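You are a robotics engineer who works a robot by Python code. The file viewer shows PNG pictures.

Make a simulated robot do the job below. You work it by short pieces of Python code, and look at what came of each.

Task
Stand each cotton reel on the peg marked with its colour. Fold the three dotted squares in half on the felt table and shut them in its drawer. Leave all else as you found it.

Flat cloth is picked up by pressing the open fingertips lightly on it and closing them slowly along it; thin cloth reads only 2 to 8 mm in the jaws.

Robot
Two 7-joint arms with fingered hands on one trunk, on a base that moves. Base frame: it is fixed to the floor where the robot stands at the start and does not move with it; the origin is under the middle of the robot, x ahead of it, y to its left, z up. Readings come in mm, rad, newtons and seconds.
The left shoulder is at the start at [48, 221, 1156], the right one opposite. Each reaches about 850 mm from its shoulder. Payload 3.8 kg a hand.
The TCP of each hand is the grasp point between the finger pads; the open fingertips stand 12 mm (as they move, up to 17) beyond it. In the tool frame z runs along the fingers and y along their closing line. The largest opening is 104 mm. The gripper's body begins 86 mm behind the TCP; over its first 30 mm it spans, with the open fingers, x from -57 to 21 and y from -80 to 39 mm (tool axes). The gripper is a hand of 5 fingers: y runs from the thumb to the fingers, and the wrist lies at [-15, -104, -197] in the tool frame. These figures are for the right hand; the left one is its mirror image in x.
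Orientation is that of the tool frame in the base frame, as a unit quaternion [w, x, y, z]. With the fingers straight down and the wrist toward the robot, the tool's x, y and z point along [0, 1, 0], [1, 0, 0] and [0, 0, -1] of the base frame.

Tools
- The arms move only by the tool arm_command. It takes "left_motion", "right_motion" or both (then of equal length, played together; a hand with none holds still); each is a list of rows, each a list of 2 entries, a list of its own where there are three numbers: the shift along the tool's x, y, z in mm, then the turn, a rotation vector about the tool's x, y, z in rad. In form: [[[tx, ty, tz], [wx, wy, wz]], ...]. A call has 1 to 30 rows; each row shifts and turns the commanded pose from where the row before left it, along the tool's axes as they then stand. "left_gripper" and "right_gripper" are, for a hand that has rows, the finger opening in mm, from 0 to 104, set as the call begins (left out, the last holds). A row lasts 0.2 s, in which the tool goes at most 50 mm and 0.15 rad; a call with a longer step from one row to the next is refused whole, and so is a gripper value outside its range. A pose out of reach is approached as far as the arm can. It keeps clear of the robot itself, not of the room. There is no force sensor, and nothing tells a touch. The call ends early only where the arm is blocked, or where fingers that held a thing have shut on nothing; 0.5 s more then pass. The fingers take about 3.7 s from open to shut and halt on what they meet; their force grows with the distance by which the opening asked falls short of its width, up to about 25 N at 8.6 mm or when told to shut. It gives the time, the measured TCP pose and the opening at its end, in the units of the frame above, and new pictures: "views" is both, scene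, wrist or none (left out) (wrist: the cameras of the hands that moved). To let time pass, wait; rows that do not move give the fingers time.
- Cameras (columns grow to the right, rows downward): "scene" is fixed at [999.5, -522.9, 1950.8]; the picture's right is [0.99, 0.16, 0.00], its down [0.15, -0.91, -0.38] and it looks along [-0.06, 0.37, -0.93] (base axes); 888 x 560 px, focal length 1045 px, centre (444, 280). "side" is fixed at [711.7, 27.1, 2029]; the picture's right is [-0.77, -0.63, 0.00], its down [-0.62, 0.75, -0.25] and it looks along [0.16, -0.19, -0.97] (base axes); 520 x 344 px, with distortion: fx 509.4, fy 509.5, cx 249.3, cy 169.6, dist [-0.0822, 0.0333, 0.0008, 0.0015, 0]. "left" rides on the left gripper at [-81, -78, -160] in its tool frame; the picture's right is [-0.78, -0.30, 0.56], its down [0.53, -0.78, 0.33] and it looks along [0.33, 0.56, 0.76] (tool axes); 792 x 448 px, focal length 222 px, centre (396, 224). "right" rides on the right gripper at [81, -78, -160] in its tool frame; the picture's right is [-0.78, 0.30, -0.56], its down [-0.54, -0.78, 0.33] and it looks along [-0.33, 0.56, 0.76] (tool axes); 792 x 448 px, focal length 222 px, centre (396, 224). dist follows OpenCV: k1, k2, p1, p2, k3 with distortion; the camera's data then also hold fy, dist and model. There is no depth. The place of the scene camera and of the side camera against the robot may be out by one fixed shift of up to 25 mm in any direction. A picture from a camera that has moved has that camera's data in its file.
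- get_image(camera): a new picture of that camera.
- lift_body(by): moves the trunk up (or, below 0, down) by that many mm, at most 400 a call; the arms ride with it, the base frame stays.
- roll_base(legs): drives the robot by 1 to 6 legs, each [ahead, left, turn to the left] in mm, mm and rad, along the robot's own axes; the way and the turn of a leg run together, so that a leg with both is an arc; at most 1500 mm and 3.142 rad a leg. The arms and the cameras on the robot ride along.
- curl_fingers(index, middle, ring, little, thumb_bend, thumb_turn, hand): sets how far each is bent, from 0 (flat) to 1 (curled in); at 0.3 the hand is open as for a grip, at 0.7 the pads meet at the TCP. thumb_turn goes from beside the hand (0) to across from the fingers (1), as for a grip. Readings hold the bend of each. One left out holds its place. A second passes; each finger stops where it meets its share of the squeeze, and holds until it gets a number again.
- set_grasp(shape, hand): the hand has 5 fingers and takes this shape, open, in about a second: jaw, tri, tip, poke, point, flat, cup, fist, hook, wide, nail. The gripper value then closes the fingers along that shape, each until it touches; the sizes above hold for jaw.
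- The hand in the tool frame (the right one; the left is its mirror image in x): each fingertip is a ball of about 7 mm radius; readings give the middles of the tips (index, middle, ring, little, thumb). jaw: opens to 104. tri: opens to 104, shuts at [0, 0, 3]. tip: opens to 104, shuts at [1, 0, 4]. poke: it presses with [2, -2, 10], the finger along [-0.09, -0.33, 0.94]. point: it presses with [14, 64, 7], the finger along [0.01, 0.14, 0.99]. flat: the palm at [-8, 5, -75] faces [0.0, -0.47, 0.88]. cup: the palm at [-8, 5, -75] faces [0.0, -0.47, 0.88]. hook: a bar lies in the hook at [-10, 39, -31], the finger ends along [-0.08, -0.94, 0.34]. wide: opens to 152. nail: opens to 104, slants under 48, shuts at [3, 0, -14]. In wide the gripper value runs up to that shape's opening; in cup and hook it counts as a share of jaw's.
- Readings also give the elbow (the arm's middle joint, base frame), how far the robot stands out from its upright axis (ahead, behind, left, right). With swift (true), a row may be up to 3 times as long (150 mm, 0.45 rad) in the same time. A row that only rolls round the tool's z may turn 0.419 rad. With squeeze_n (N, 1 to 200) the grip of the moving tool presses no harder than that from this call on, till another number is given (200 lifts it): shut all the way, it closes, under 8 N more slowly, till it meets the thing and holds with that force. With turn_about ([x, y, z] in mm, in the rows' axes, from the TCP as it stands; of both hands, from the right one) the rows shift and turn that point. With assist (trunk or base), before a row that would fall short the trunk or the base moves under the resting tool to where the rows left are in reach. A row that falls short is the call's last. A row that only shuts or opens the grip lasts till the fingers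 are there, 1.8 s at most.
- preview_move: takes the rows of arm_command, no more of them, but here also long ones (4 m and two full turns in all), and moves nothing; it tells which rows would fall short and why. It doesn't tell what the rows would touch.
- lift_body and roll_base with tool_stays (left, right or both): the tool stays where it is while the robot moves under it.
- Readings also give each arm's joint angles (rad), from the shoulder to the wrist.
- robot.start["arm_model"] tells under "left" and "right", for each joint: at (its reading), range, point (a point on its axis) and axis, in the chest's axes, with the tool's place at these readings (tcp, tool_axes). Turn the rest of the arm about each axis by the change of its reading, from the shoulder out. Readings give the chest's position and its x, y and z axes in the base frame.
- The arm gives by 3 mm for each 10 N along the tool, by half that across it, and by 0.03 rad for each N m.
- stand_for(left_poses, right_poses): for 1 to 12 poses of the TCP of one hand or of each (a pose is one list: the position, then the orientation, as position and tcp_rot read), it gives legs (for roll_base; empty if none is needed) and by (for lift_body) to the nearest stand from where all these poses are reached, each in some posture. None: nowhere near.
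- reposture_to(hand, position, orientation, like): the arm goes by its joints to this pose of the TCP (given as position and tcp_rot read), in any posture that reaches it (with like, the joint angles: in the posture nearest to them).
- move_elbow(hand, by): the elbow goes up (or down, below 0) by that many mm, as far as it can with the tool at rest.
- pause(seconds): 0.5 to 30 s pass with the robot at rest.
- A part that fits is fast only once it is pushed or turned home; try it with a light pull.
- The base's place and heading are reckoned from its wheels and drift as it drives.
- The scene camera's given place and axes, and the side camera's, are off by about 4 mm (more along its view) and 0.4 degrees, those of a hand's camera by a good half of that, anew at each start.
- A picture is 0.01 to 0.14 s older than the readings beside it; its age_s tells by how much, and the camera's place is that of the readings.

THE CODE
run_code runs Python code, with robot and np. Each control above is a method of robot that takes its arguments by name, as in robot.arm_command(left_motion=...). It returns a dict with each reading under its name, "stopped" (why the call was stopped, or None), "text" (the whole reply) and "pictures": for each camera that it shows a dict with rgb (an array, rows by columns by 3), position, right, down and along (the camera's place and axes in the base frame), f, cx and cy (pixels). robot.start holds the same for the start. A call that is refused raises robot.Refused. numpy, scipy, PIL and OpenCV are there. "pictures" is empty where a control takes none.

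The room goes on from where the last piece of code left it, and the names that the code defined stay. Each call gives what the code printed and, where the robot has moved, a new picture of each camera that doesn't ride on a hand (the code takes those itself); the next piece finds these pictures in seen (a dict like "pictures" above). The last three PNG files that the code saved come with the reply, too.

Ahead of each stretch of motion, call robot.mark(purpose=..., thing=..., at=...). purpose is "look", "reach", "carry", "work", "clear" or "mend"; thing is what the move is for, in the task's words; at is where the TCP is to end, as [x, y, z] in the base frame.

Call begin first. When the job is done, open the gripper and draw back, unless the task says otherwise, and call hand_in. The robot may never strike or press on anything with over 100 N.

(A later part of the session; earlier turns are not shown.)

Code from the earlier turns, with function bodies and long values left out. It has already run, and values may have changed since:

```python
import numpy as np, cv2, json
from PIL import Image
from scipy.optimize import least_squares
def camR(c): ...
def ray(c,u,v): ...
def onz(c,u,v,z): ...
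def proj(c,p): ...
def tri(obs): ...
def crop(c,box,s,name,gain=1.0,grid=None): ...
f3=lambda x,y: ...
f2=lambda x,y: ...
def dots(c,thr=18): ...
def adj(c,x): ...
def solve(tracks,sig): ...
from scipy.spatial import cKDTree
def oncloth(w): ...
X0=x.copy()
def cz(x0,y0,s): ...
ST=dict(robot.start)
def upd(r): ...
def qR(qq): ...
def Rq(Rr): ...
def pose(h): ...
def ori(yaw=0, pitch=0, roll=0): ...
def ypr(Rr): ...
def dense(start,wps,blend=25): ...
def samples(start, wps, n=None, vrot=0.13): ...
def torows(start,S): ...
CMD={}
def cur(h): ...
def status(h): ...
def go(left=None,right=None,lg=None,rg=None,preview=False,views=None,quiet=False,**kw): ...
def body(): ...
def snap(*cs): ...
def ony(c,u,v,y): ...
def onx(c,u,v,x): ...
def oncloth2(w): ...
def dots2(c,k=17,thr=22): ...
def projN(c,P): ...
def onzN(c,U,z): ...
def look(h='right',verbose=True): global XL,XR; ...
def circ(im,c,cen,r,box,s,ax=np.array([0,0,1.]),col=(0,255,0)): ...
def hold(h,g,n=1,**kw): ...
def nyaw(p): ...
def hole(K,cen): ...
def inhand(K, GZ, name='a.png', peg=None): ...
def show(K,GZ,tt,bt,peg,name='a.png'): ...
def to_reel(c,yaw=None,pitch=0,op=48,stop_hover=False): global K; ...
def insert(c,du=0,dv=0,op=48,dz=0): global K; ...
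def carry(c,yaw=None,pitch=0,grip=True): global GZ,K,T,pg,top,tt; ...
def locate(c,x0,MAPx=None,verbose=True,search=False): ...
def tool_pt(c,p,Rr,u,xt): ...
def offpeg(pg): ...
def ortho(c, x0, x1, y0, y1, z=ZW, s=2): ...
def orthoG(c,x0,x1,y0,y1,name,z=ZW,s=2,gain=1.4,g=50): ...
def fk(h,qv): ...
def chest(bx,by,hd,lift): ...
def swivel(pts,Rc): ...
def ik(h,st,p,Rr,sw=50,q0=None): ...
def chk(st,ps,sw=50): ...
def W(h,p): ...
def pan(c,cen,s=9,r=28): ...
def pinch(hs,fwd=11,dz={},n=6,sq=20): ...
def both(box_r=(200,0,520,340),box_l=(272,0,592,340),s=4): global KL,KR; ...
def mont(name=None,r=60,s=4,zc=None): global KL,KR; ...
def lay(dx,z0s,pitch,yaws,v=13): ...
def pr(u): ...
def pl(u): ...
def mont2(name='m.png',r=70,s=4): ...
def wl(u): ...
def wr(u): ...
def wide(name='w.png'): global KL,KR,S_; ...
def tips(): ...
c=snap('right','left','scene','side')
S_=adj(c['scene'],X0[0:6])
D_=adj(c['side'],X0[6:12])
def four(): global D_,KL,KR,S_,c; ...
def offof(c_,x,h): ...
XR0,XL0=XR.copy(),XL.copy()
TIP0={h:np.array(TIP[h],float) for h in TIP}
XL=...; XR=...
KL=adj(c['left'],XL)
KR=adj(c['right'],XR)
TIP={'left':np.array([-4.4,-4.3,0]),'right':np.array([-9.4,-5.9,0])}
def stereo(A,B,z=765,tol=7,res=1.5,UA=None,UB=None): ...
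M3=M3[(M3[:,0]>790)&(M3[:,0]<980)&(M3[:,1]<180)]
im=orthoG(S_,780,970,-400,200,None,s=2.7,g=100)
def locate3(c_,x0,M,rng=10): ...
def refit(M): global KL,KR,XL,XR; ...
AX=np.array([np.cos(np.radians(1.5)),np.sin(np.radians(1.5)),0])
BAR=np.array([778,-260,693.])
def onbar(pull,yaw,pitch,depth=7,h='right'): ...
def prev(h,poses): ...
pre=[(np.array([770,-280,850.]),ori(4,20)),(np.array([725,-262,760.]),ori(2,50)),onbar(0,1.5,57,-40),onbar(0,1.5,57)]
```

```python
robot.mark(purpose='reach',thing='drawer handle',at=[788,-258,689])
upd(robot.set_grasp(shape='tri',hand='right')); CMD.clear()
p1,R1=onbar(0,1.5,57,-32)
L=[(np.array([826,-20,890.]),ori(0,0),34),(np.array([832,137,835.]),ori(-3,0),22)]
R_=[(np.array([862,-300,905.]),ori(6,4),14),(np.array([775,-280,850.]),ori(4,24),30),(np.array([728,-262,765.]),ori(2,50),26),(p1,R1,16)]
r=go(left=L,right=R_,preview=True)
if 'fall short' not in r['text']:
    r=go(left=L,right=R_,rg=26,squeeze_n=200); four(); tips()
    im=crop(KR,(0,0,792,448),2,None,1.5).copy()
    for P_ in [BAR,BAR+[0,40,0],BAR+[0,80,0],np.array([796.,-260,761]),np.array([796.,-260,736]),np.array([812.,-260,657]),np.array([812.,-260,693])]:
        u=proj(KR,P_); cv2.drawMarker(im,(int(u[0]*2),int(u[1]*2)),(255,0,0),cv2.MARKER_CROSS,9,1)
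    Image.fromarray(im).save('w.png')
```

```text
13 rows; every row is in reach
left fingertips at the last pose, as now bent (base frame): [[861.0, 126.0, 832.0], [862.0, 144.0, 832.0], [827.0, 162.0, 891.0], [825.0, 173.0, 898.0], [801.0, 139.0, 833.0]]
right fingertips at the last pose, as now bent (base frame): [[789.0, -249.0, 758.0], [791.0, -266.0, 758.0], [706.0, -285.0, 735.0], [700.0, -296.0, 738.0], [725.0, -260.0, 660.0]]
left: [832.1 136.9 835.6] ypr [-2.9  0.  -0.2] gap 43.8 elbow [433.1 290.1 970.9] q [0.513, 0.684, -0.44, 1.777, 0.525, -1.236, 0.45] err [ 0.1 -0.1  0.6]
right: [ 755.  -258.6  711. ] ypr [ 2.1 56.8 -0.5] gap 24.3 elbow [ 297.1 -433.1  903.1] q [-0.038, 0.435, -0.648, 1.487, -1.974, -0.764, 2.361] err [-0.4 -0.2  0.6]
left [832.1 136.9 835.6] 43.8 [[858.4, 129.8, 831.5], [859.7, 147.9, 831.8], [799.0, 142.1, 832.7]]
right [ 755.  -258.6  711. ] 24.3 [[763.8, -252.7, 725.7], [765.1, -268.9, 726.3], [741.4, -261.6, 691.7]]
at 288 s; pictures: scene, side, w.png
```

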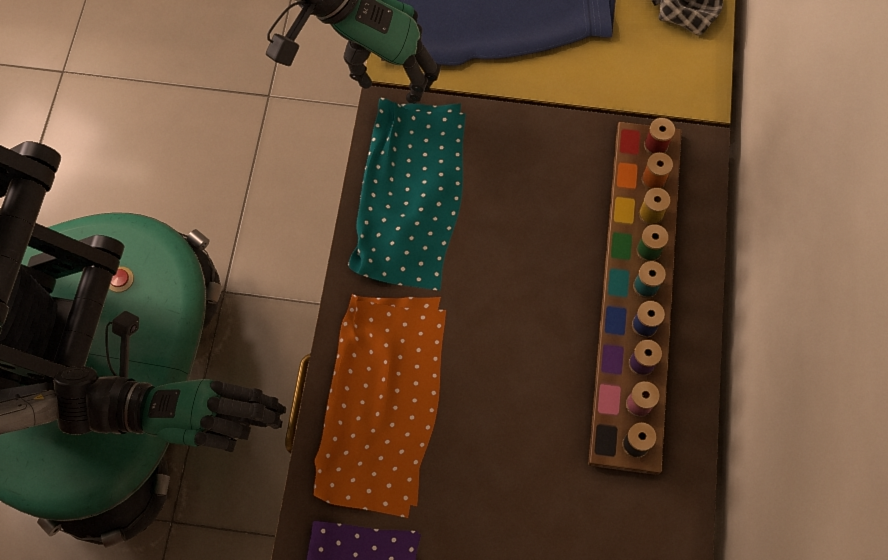

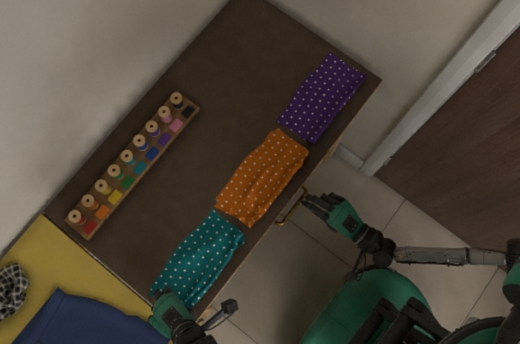

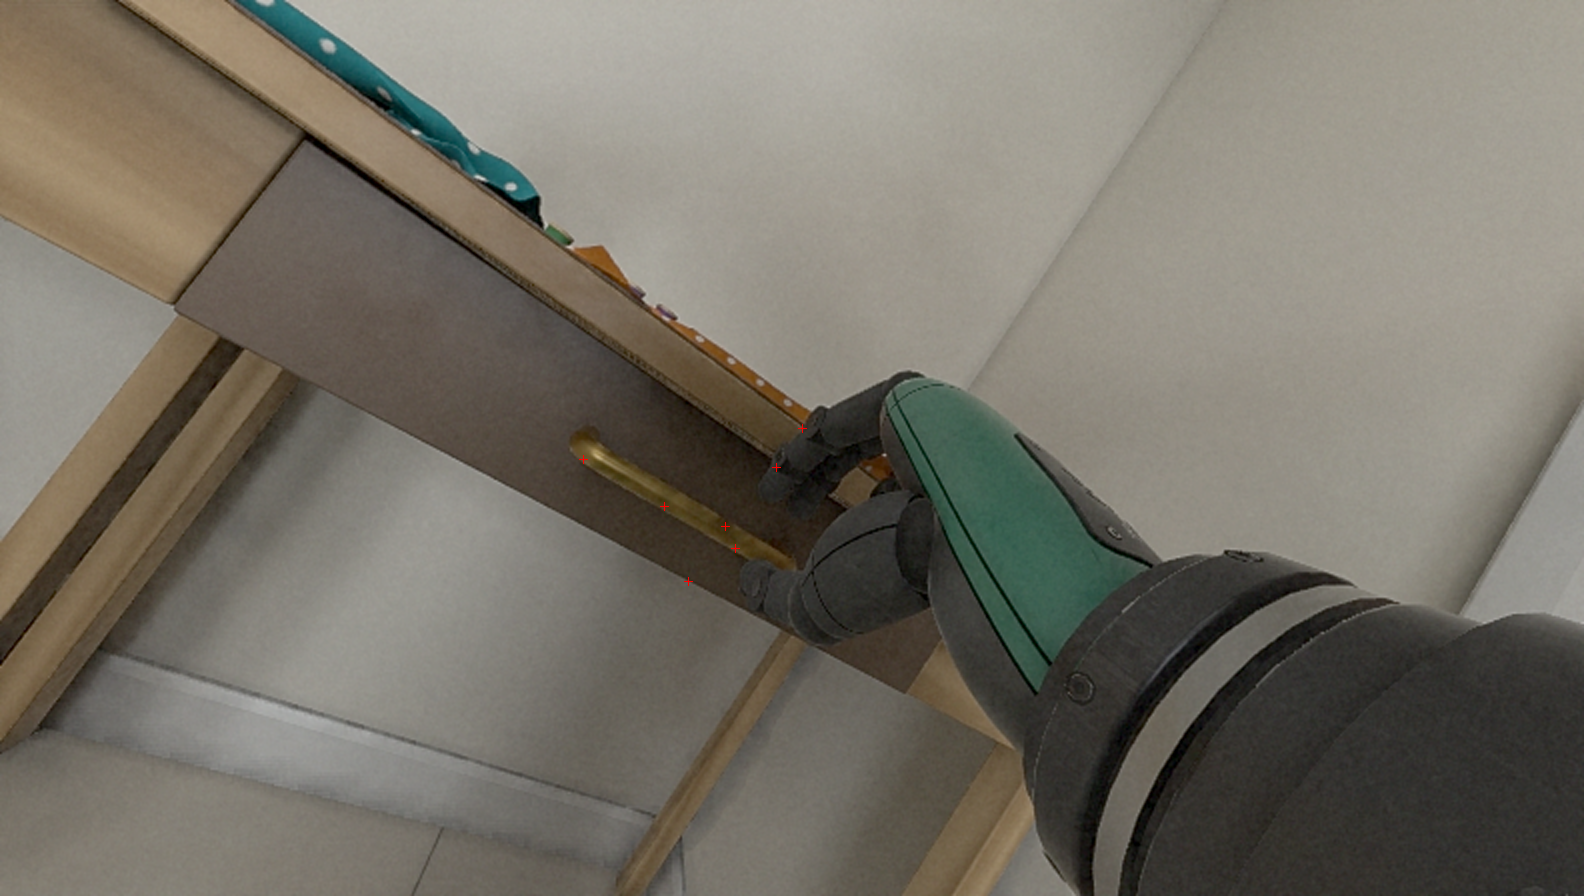

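```python
CT={}
for h,X,yw,dz in(('right',XR,6.5,-1),('left',XL,1.1,0.5)):
    R0=ori(yw); CT[h]=(R0.inv().apply(X[:3]-TIP[h]-[0,0,dz]),R0.inv().apply(X[3:]),dz)
def camw(h,pic):
    R=pose(h)[1]; a,b,dz=CT[h]; return adj(pic,np.r_[R.apply(a)+TIP[h]+[0,0,dz],R.apply(b)])
def four():
    global KR,KL,S_,D_,c
    c=snap('right','left','scene','side'); KR=camw('right',c['right']); KL=camw('left',c['left']); S_=adj(c['scene'],X0[0:6]); D_=adj(c['side'],X0[6:12])
four(); print(CT)
p,R=pose('right'); box=(260,170,460,330); s=7
im=crop(KR,box,s,None,1.8).copy()
def mk(P_,col):
    u=proj(KR,P_); cv2.drawMarker(im,(int((u[0]-box[0]+.5)*s),int((u[1]-box[1]+.5)*s)),col,cv2.MARKER_CROSS,14,2)
for t in ST['right_fingertips']: mk(p+TIP['right']+[0,0,-1]+R.apply(t),(0,255,0))
for P_ in [BAR,BAR+[-1,40,0],BAR+[-2,70,0],np.array([795.,-200,760]),np.array([795.,-200,736]),np.array([811.,-200,657])]: mk(P_,(255,0,0))
Image.fromarray(im).save('w2.png')
print([onz(S_,u,v,693).round(1) for u,v in[(302,375),(290,435)]])
crop(S_,(250,335,330,465),8,'s2.png',1.6);
```

```text
{'right': (array([-0.9, -0. , -5.9]), array([ 0., -0.,  0.]), -1), 'left': (array([0.2, 2.7, 3.5]), array([-0., -0.,  0.]), 0.5)}
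[array([ 777. , -198.6,  693. ]), array([ 778.5, -274.5,  693. ])]
at 288 s; pictures: w2.png, s2.png
```

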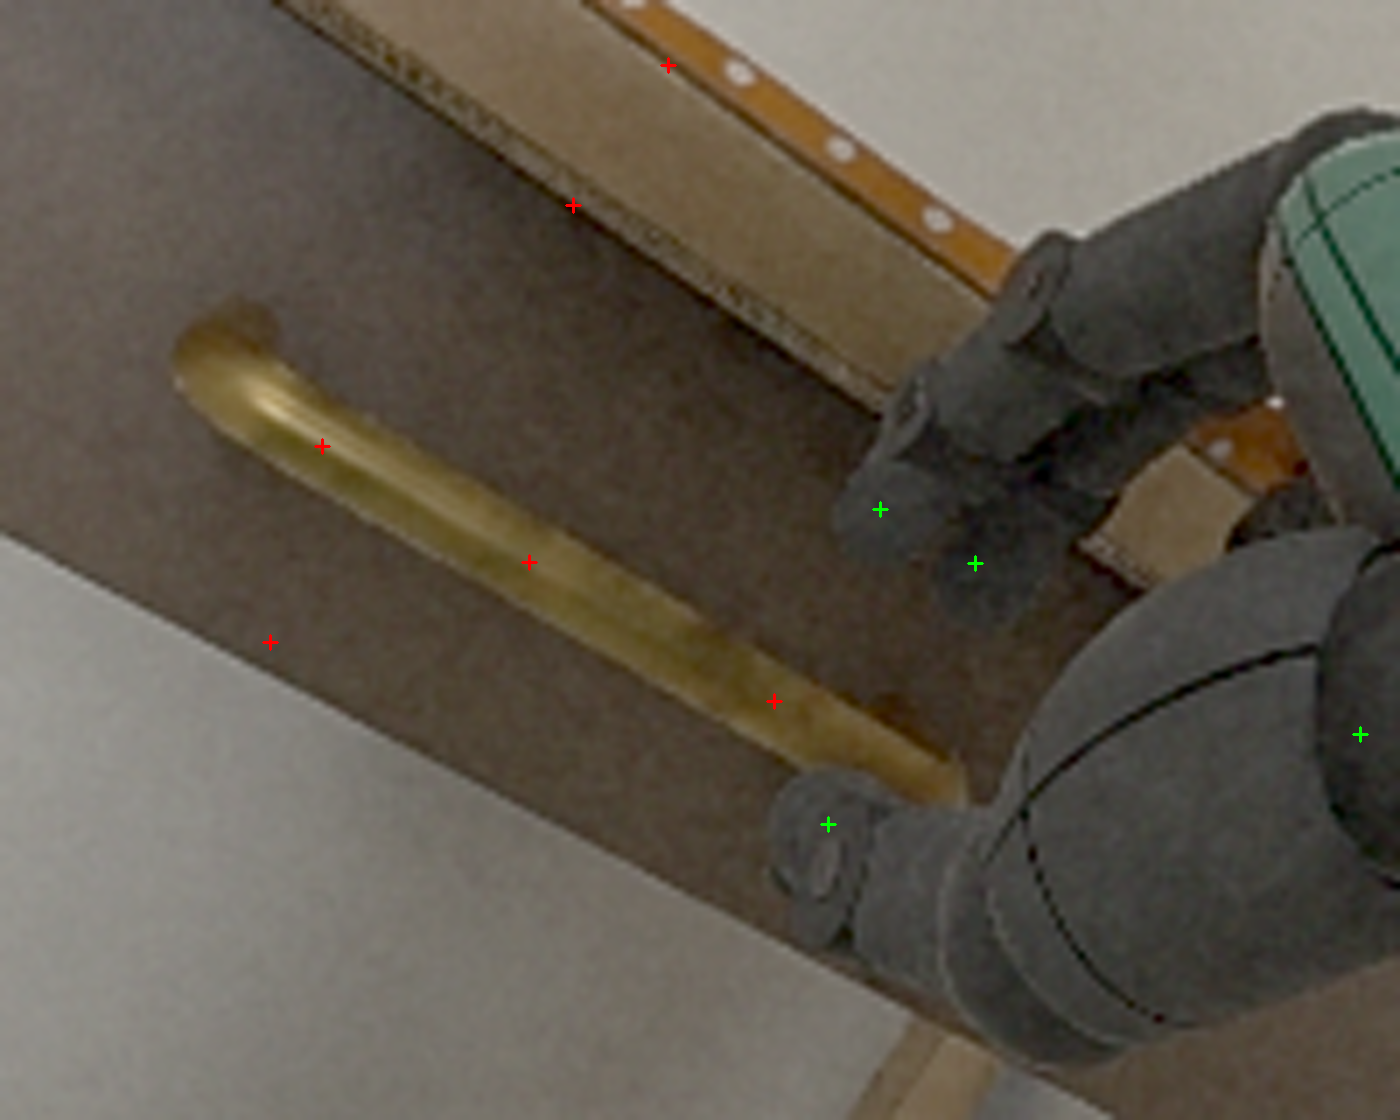

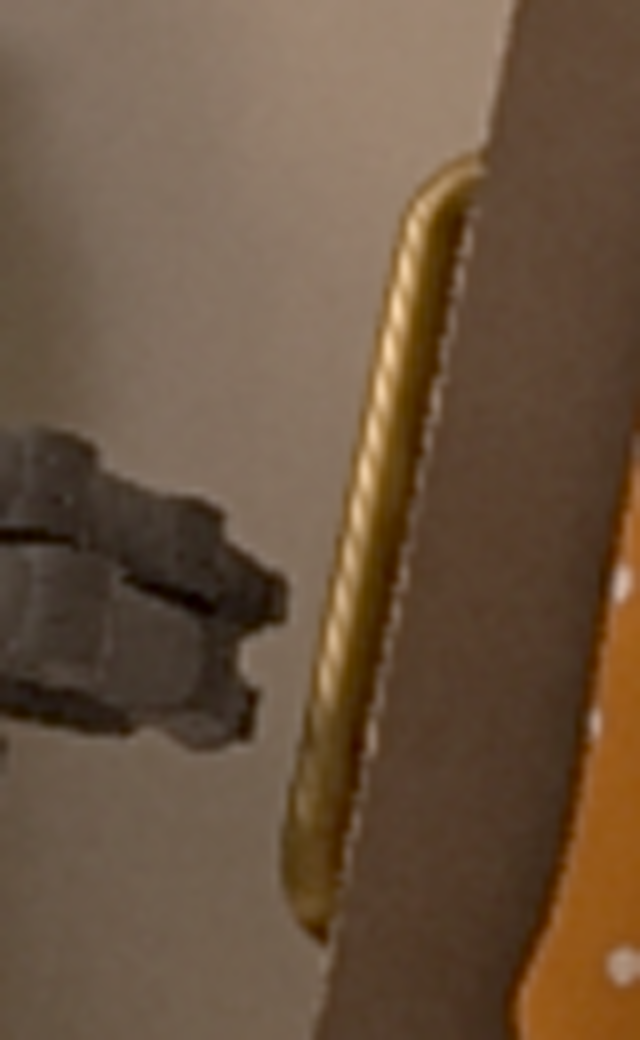

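```python
BAR=np.array([778,-257,693.5])
p1,R1=onbar(0,1.5,57,7)
r=go(right=[(p1,R1,9)]); r=hold('right',0,1,squeeze_n=25); print(status('right'))
robot.mark(purpose='work',thing='drawer',at=onbar(250,14,30)[0].round().tolist())
r=go(right=[(*onbar(12,1.5,56),4),(*onbar(60,1.5,49),12)]); print(ST['right_fingertips'])
four(); crop(KR,(100,60,560,400),3,'w.png',1.6);
```

```text
right: [ 787.9 -254.8  689.8] ypr [ 2.3 56.9 -0.7] gap 24.2 elbow [ 333.1 -415.8  897. ] q [0.094, 0.375, -0.696, 1.293, -2.007, -0.78, 2.445] err [-0.2 -0.3  0.1]
grip right 0.0 None [[8.3, 7.5, 5.2], [-9.1, 5.2, 2.8], [-25.2, -7.2, -56.4], [-36.3, -7.8, -61.9], [0.6, -5.7, 2.2]] t 290.5
right: [ 789.8 -254.8  688.8] ypr [ 2.2 56.7 -0.4] gap 0.0 elbow [ 334.  -415.1  895.9] q [0.099, 0.374, -0.696, 1.288, -2.005, -0.778, 2.447]
right: [ 730.3 -257.   686.1] ypr [ 1.3 49.1  0.3] gap 0.0 elbow [ 272.1 -429.   904. ] q [-0.133, 0.415, -0.585, 1.56, -1.876, -0.653, 2.241] err [ 2.8 -0.9 -2.8]
[[10.4, 3.3, 4.1], [-7.1, 1.7, 2.0], [-24.9, -3.8, -66.0], [-37.2, -4.5, -71.7], [1.3, -5.0, 1.5]]
at 293 s; pictures: scene, side, w.png
```

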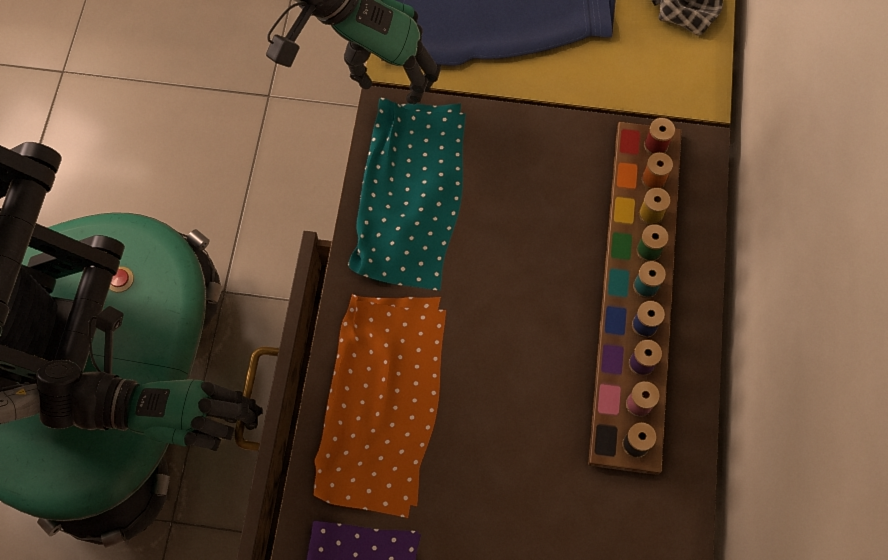

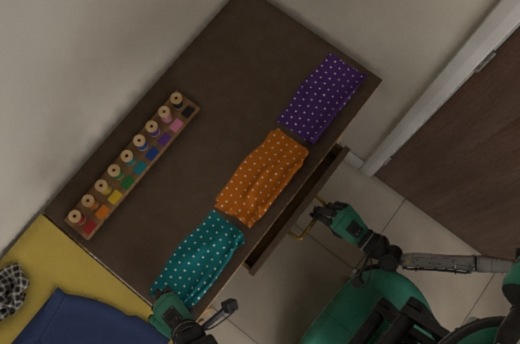

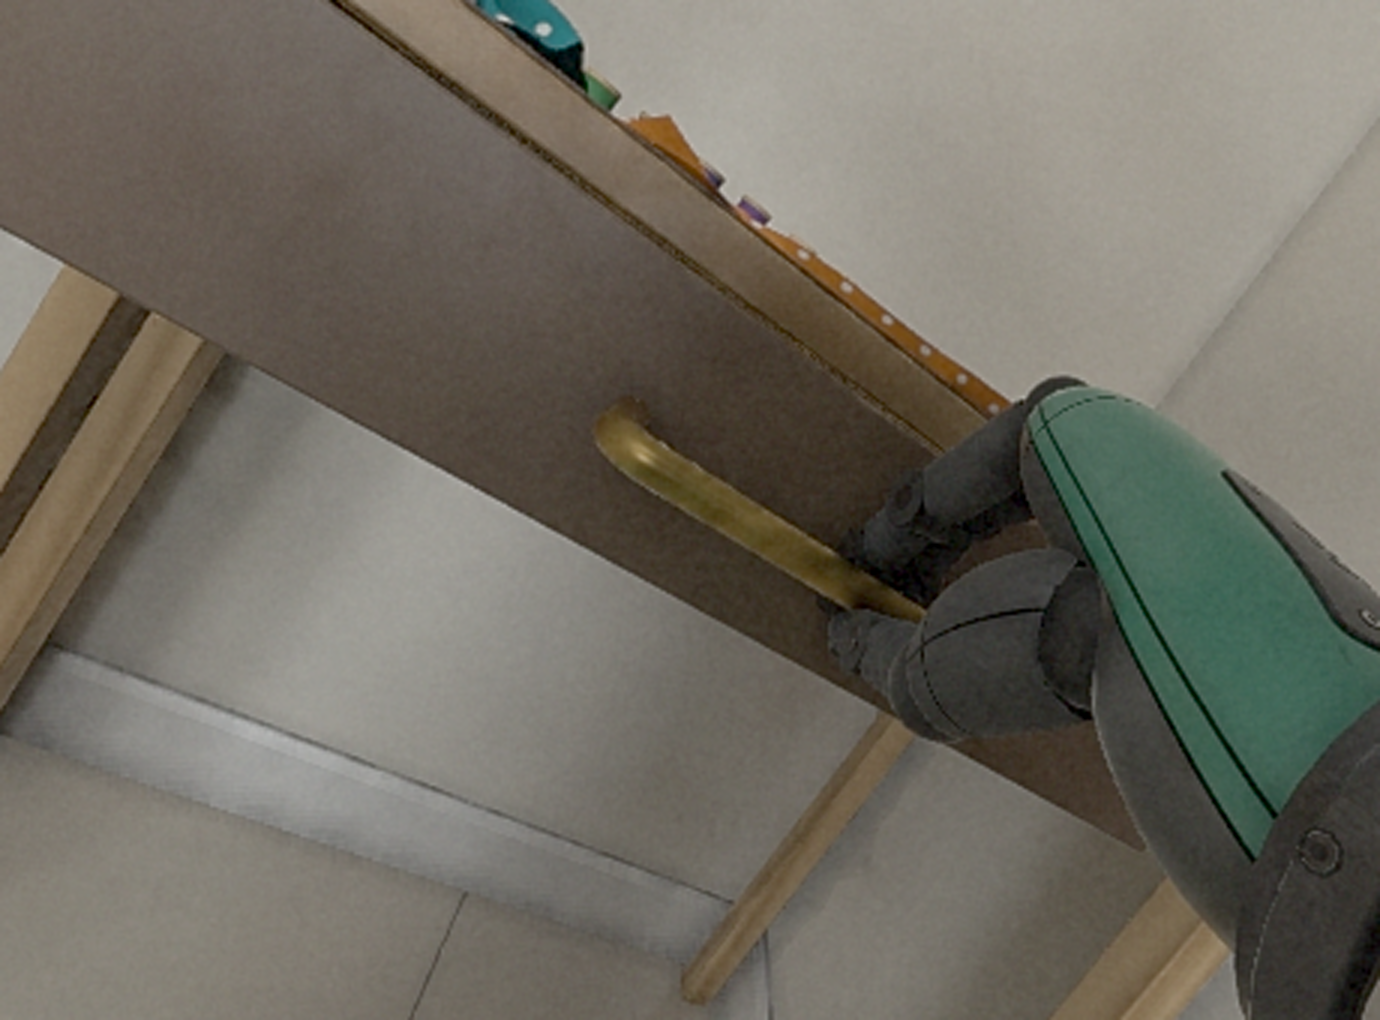

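```python
W=[(*onbar(100,3,42,10),18),(*onbar(150,8,34,10),20),(*onbar(200,12,30,10),20)]
r=go(right=W,preview=True)
if 'fall short' not in r['text']:
    r=go(right=W); print(ST['right_fingertips']); body()
    four(); Image.fromarray(np.vstack([crop(KL,(0,0,792,448),1.6,None,1.5),crop(KR,(0,0,792,448),1.6,None,1.5)])).save('w.png')
    crop(S_,(100,180,400,560),3,'s2.png',1.8)
```

```text
8 rows; every row is in reach
right fingertips at the last pose, as now bent (base frame): [[591.0, -248.0, 683.0], [591.0, -266.0, 684.0], [557.0, -291.0, 740.0], [556.0, -304.0, 744.0], [584.0, -259.0, 681.0]]
right: [ 589.6 -261.   683.5] ypr [11.4 30.2  0.5] gap 0.0 elbow [ 172.  -476.8  967. ] q [-0.595, 0.583, -0.403, 2.005, -1.443, -0.38, 1.763] err [ 2.4 -2.2 -1.3]
[[9.3, 4.3, 4.6], [-8.2, -1.4, 1.7], [-24.9, -3.8, -66.0], [-37.2, -4.5, -71.7], [1.3, -5.1, 2.4]]
{'time_s': 294.9, 'robot x, y, heading': [274.9, -107.0, -0.004], 'stands out': [620.0, 390.0, 480.0, 450.0], 'chest position': [276.7, -105.5, 1179.4], 'chest axes': [[0.9937, -0.0036, -0.1122], [0.0037, 1.0, 0.0005], [0.1122, -0.001, 0.9937]], 'trunk travel left (down, up)': [-251.0, 205.0]}
at 295 s; pictures: scene, side, w.png, s2.png
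```

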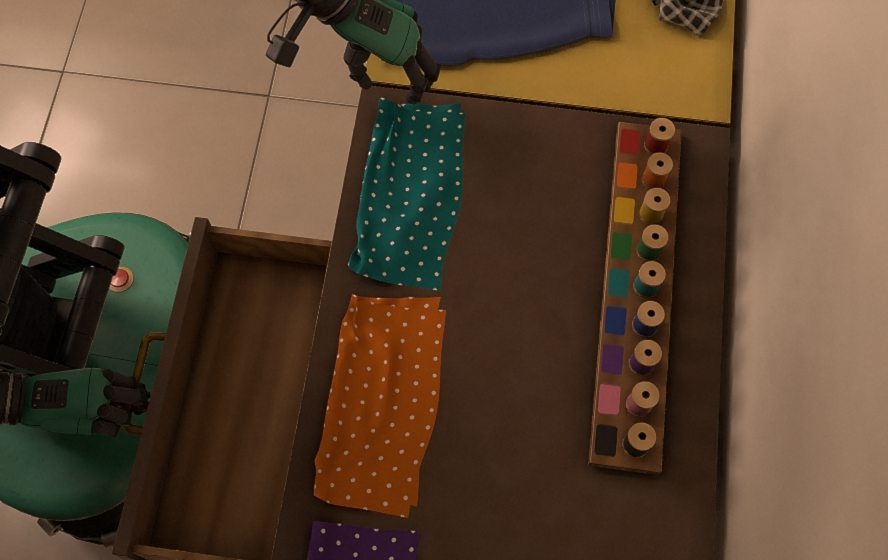

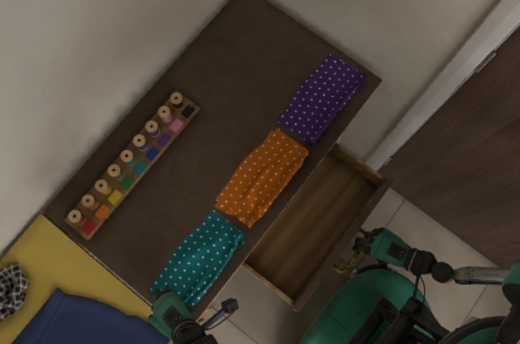

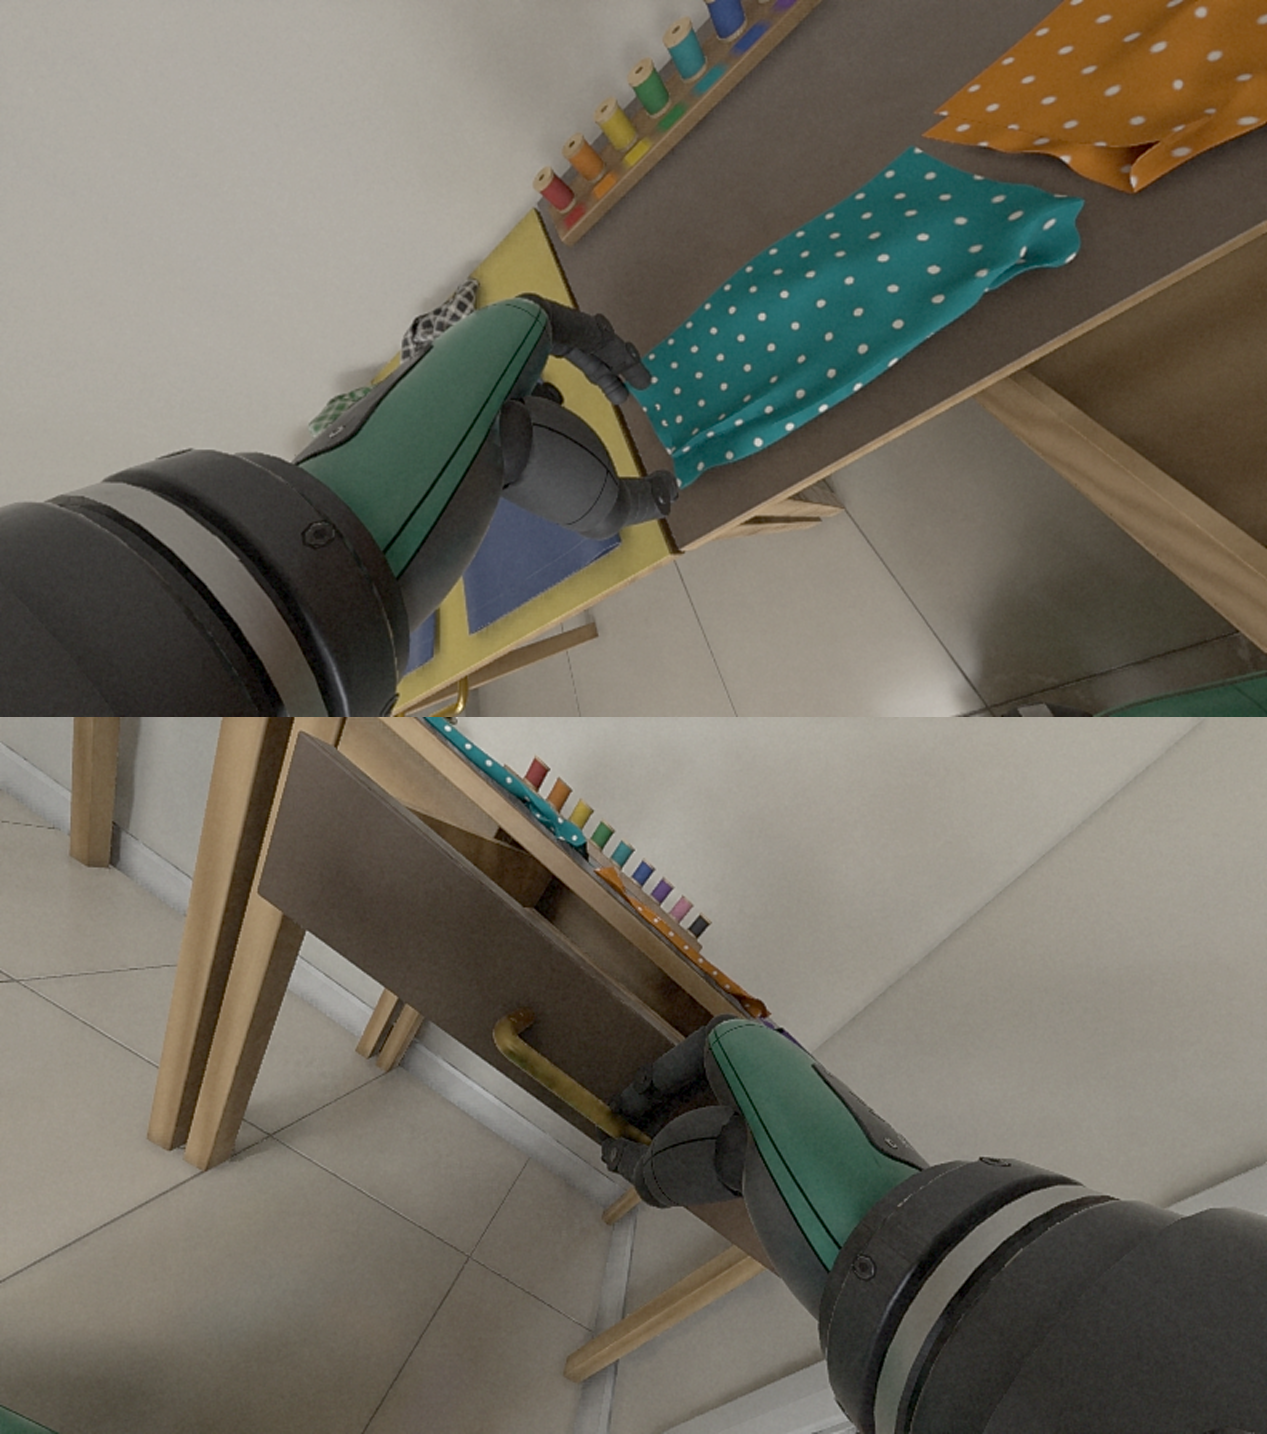

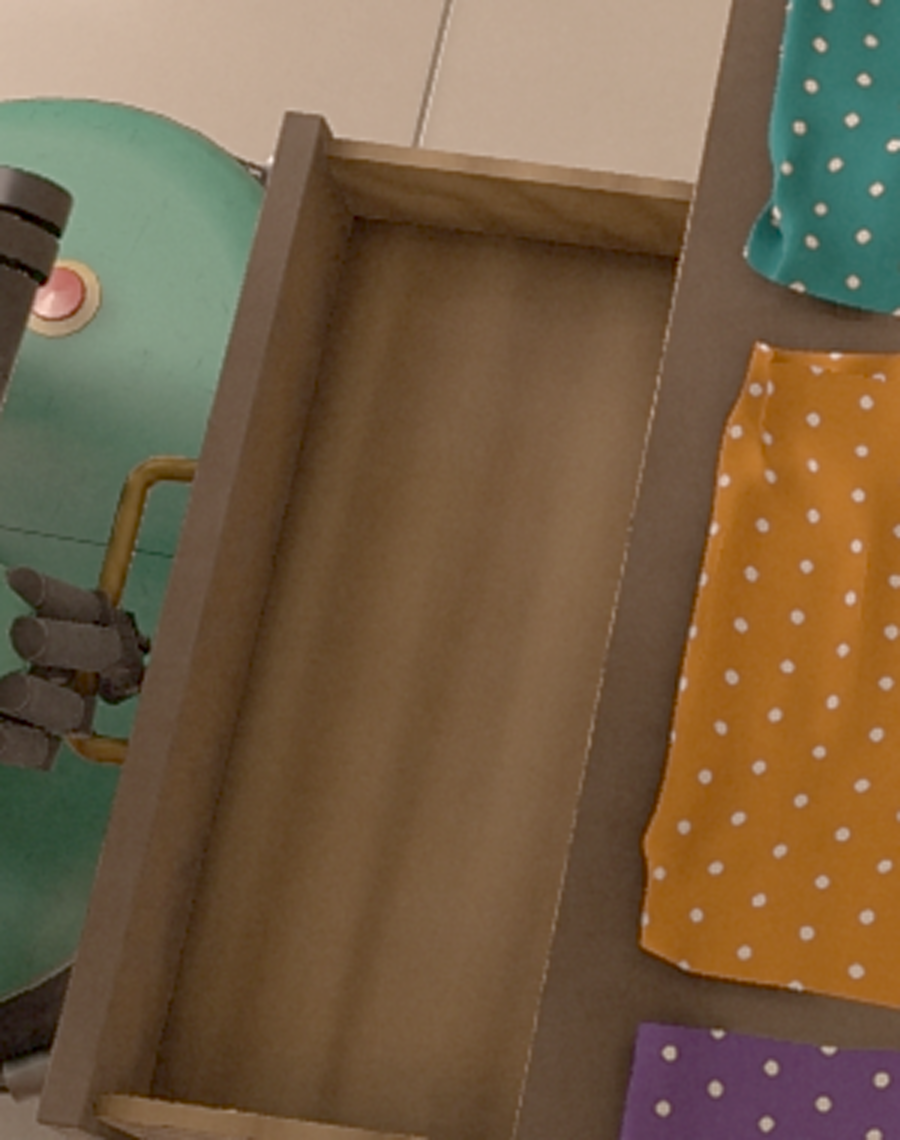

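```python
def sp(u): return (100+u[0]/3,180+u[1]/3)
crop(D_,(230,130,410,320),6,'d2.png',1.8); crop(KR,(230,20,450,200),6,'k2.png',2.0)
for n,u,z in[('front top L out',(287,112),735),('front top L in',(322,116),735),('front top R out',(38,1122),735),('front top R in',(78,1127),735),('wall L top in',(330,158),730),('wall L top in2',(690,203),730),('wall R top in',(100,1095),730),('floorL',(355,218),664),('floorL2',(678,258),664),('floorR',(152,1095),664)]:
    print(n,onz(S_,*sp(u),z))
print(ony(KR,329,119.4,-40),ony(KR,329,119.4,-30))
```

```text
front top L out [608.7 -29.  735. ]
front top L in [623.7 -28.5 735. ]
front top R out [ 619.5 -447.3  735. ]
front top R in [ 634.7 -446.6  735. ]
wall L top in [630.1 -44.7 730. ]
wall L top in2 [783.7 -40.5 730. ]
wall R top in [ 638.1 -433.6  730. ]
floorL [627.4 -44.6 664. ]
floorL2 [771.5 -40.3 664. ]
floorR [ 638.2 -425.1  664. ]
[937.7 -40.  664.5] [966.8 -30.  657.6]
at 295 s; pictures: d2.png, k2.png
```

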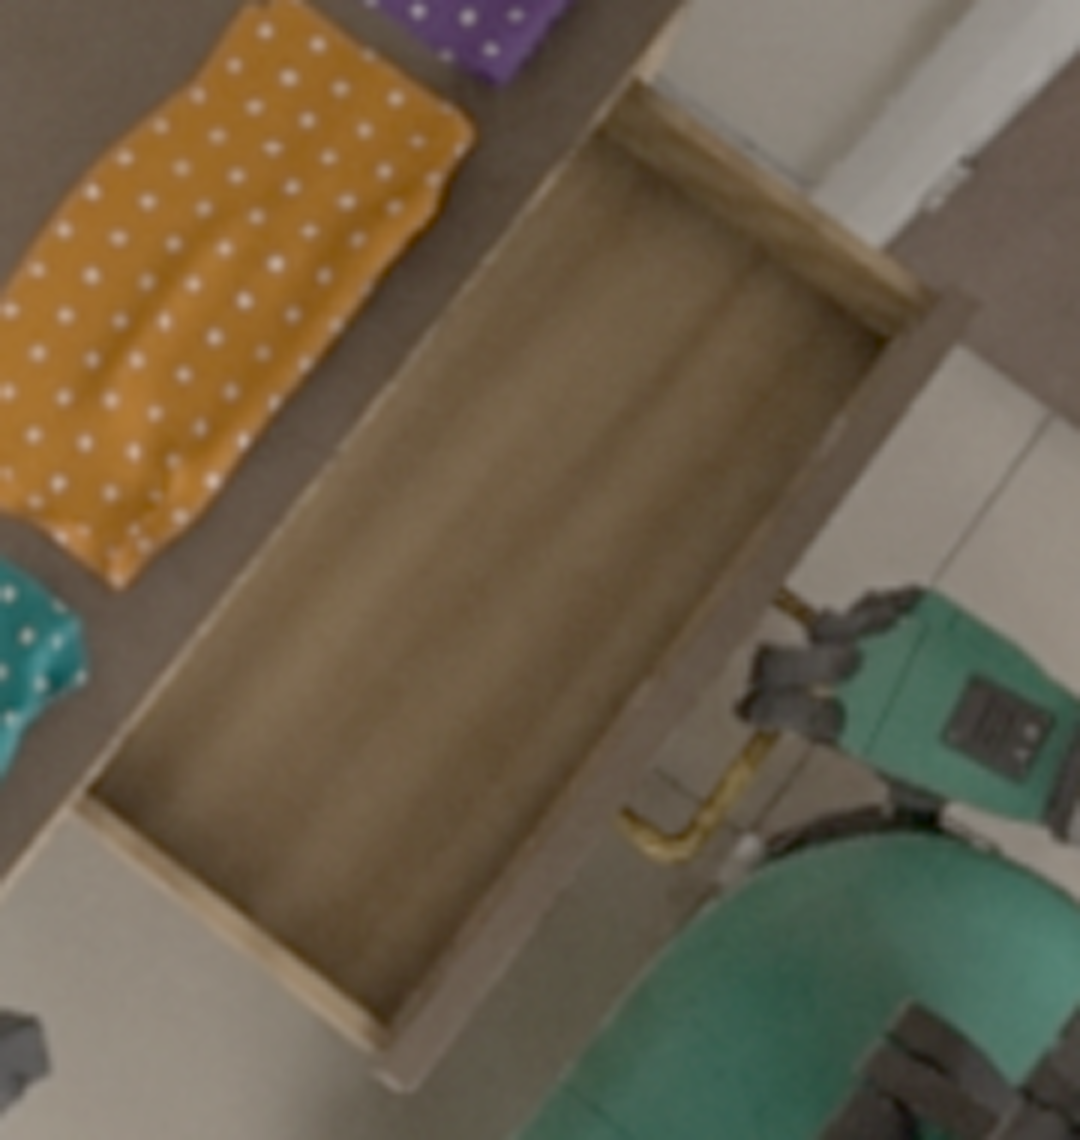

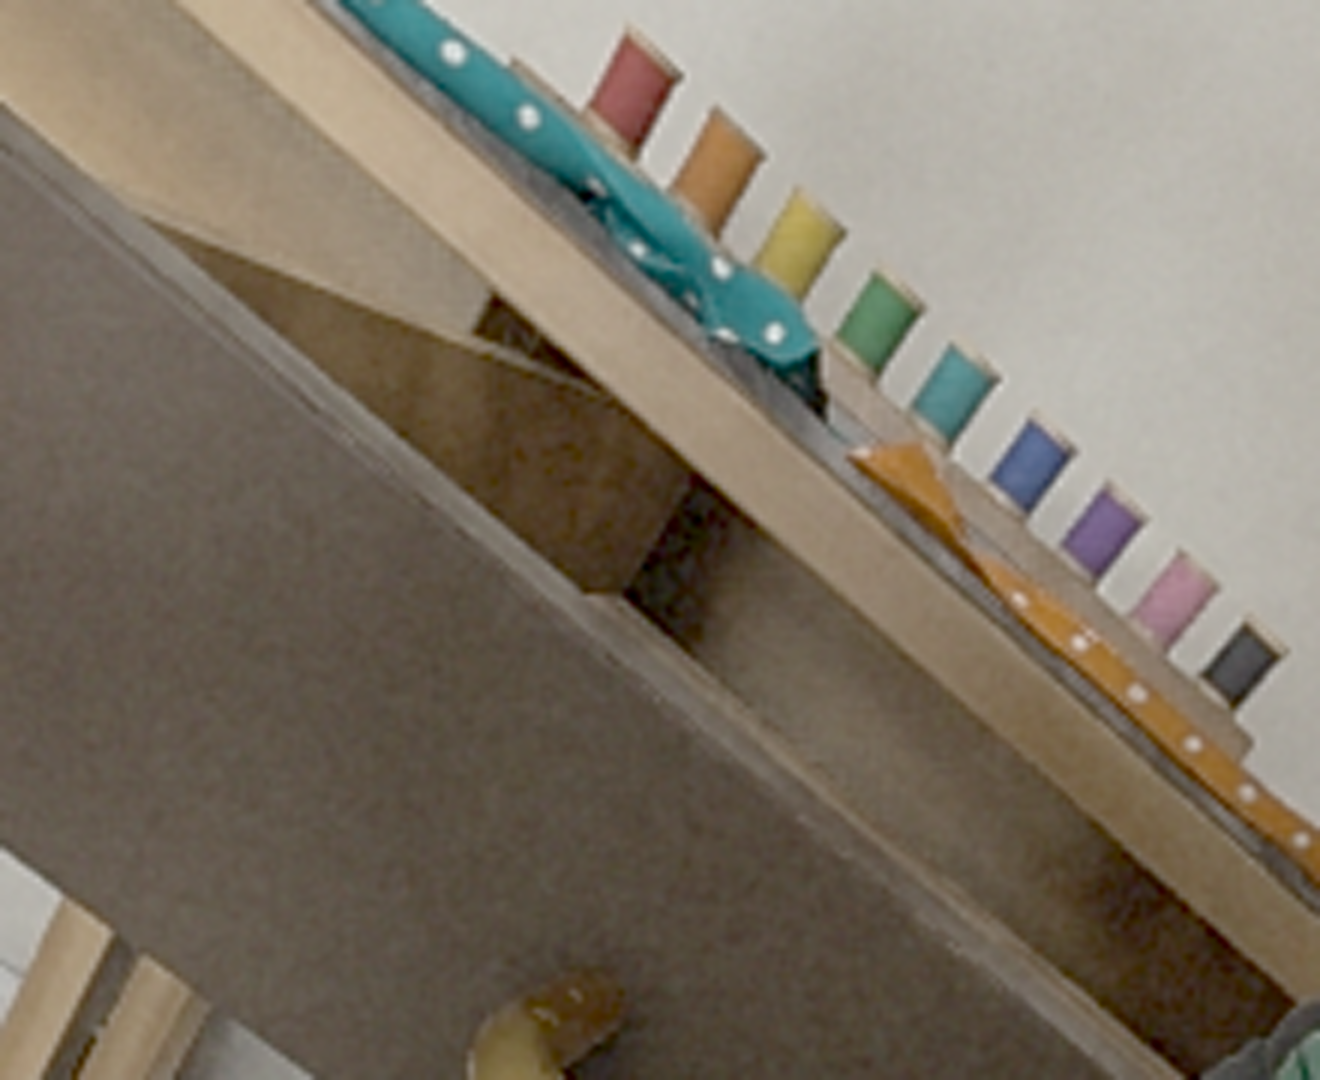

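```python
W=[(*onbar(232,14,30,10),9)]
r=go(right=W); e=pose('right')[0]-cur('right')[0]
if e[0]<5:
    W=[(*onbar(256,15,30,10),6)]
    r=go(right=W,preview=True)
    if 'fall short' not in r['text']: r=go(right=W)
print(ST['right_fingertips']); four()
def dp(u): return (230+u[0]/6,130+u[1]/6)
print('side cam (200 out):',[onz(D_,*dp(u),z).round(1) for u,z in[((405,1093),735),((978,300),735),((885,340),663),((598,125),663),((920,305),715),((637,82),715),((390,1030),715)]])
crop(S_,(60,180,400,560),3,'s2.png',1.8);
```

```text
right: [ 557.6 -262.3  683.5] ypr [13.1 30.2  0.2] gap 0.0 elbow [ 162.9 -491.   986.1] q [-0.674, 0.642, -0.419, 2.032, -1.604, -0.422, 1.92] err [ 2.4 -2.8 -1.3]
5 rows; every row is in reach
right fingertips at the last pose, as now bent (base frame): [[536.0, -249.0, 683.0], [533.0, -268.0, 683.0], [503.0, -294.0, 740.0], [503.0, -307.0, 744.0], [528.0, -259.0, 680.0]]
right: [ 534.3 -262.8  683.5] ypr [14.3 30.3  0.3] gap 0.0 elbow [ 161.1 -504.1 1000. ] q [-0.721, 0.702, -0.447, 2.044, -1.7, -0.476, 2.026] err [ 3.1 -2.7 -1.3]
[[10.1, 4.5, 5.1], [-8.2, -1.4, 1.7], [-24.9, -3.8, -66.0], [-37.2, -4.5, -71.7], [1.3, -5.1, 2.4]]
side cam (200 out): [array([607.1, -26.1, 735. ]), array([ 619.9, -446.1,  735. ]), array([ 636.6, -429.8,  663. ]), array([ 800.2, -427.5,  663. ]), array([ 637. , -435.1,  715. ]), array([ 795.7, -437.4,  715. ]), array([626., -43., 715.])]
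at 298 s; pictures: scene, side, s2.png
```

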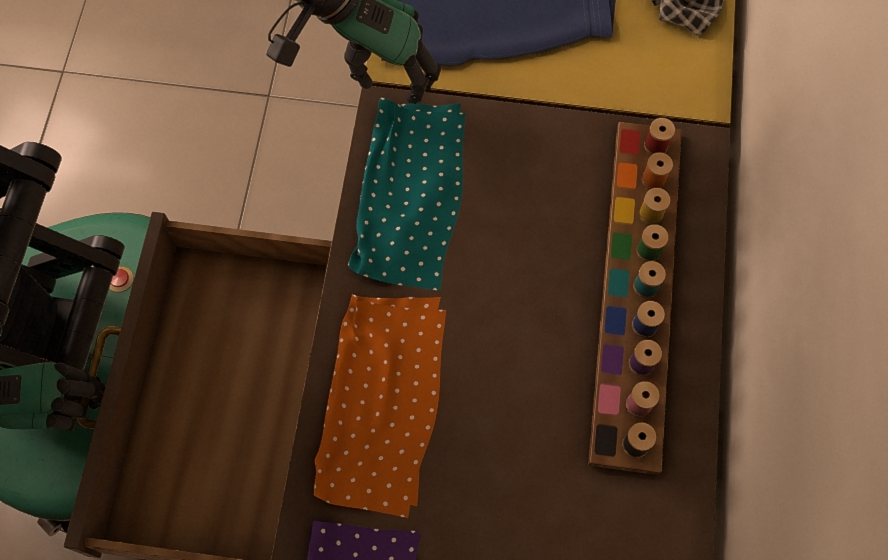

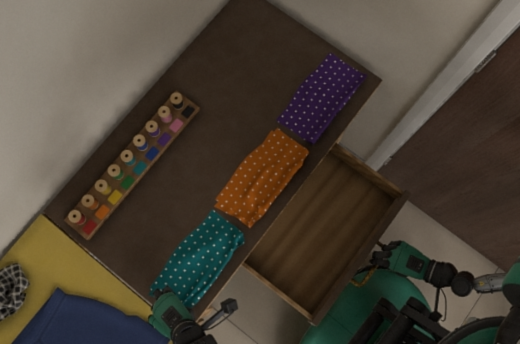

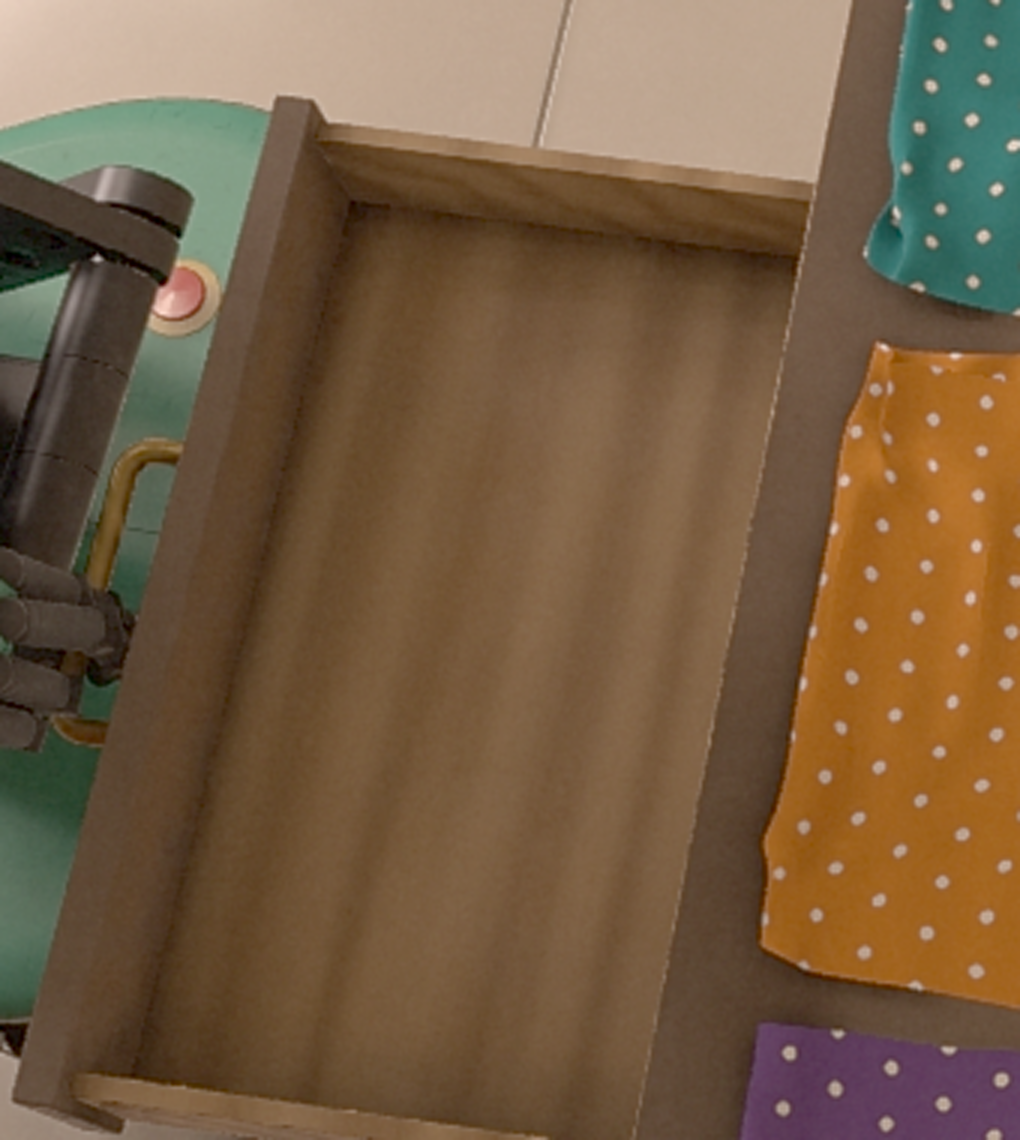

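```python
robot.mark(purpose='clear',thing='drawer handle',at=[560,-255,800])
CMD.pop('right',None); p,R=pose('right'); zt=R.apply([0,0,1])
r=go(right=[(p+[-2,0,0],None,0.6)],rg=24,quiet=True,squeeze_n=200); p=cur('right')[0]
tr=np.array([826,-55,800.])-TIP['right']; tl=np.array([824,137,797.])-TIP['left']
R_=[(p-14*zt,None,7),(p-14*zt+[2,0,40],ori(14,24),16),(np.array([560,-250,790.]),ori(14,12),26),(np.array([700,-150,822.]),ori(13,2),38),(tr+[-12,-8,14],ori(12,0),32),(tr,None,12)]
L=[(tl,ori(-3,0),3)]
r=go(left=L,right=R_,preview=True)
if 'fall short' not in r['text']:
    robot.mark(purpose='reach',thing='teal dotted square',at=[830,-53,772])
    r=go(left=L,right=R_,rg=30,lg=38); tips(); four()
    Image.fromarray(np.vstack([crop(KL,(300,40,720,330),3,None,1.7),crop(KR,(72,40,492,330),3,None,1.7)])).save('w.png')
    Image.fromarray(np.vstack([orthoG(S_,770,950,-110,190,None,s=3.4,g=20,z=768),orthoG(KL,770,950,-110,190,None,s=3.4,g=20,z=768),orthoG(KR,770,950,-110,190,None,s=3.4,g=20,z=768)])).save('m.png')
```

```text
18 rows; right hand would fall short: row 7 (row 7: joint 4 at its end (1 is at the shoulder); short by 14.0 mm and 0.035 rad; another posture of the arm reaches the last pose; with assist the robot looks for a place from which the rows are in reach)
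left fingertips at the last pose, as now bent (base frame): [[855.0, 123.0, 794.0], [856.0, 141.0, 794.0], [821.0, 159.0, 853.0], [820.0, 170.0, 860.0], [796.0, 135.0, 795.0]]
right fingertips at the last pose, as now bent (base frame): [[843.0, -34.0, 795.0], [847.0, -52.0, 795.0], [825.0, -72.0, 855.0], [827.0, -84.0, 861.0], [807.0, -51.0, 796.0]]
at 300 s; pictures: scene, side
```

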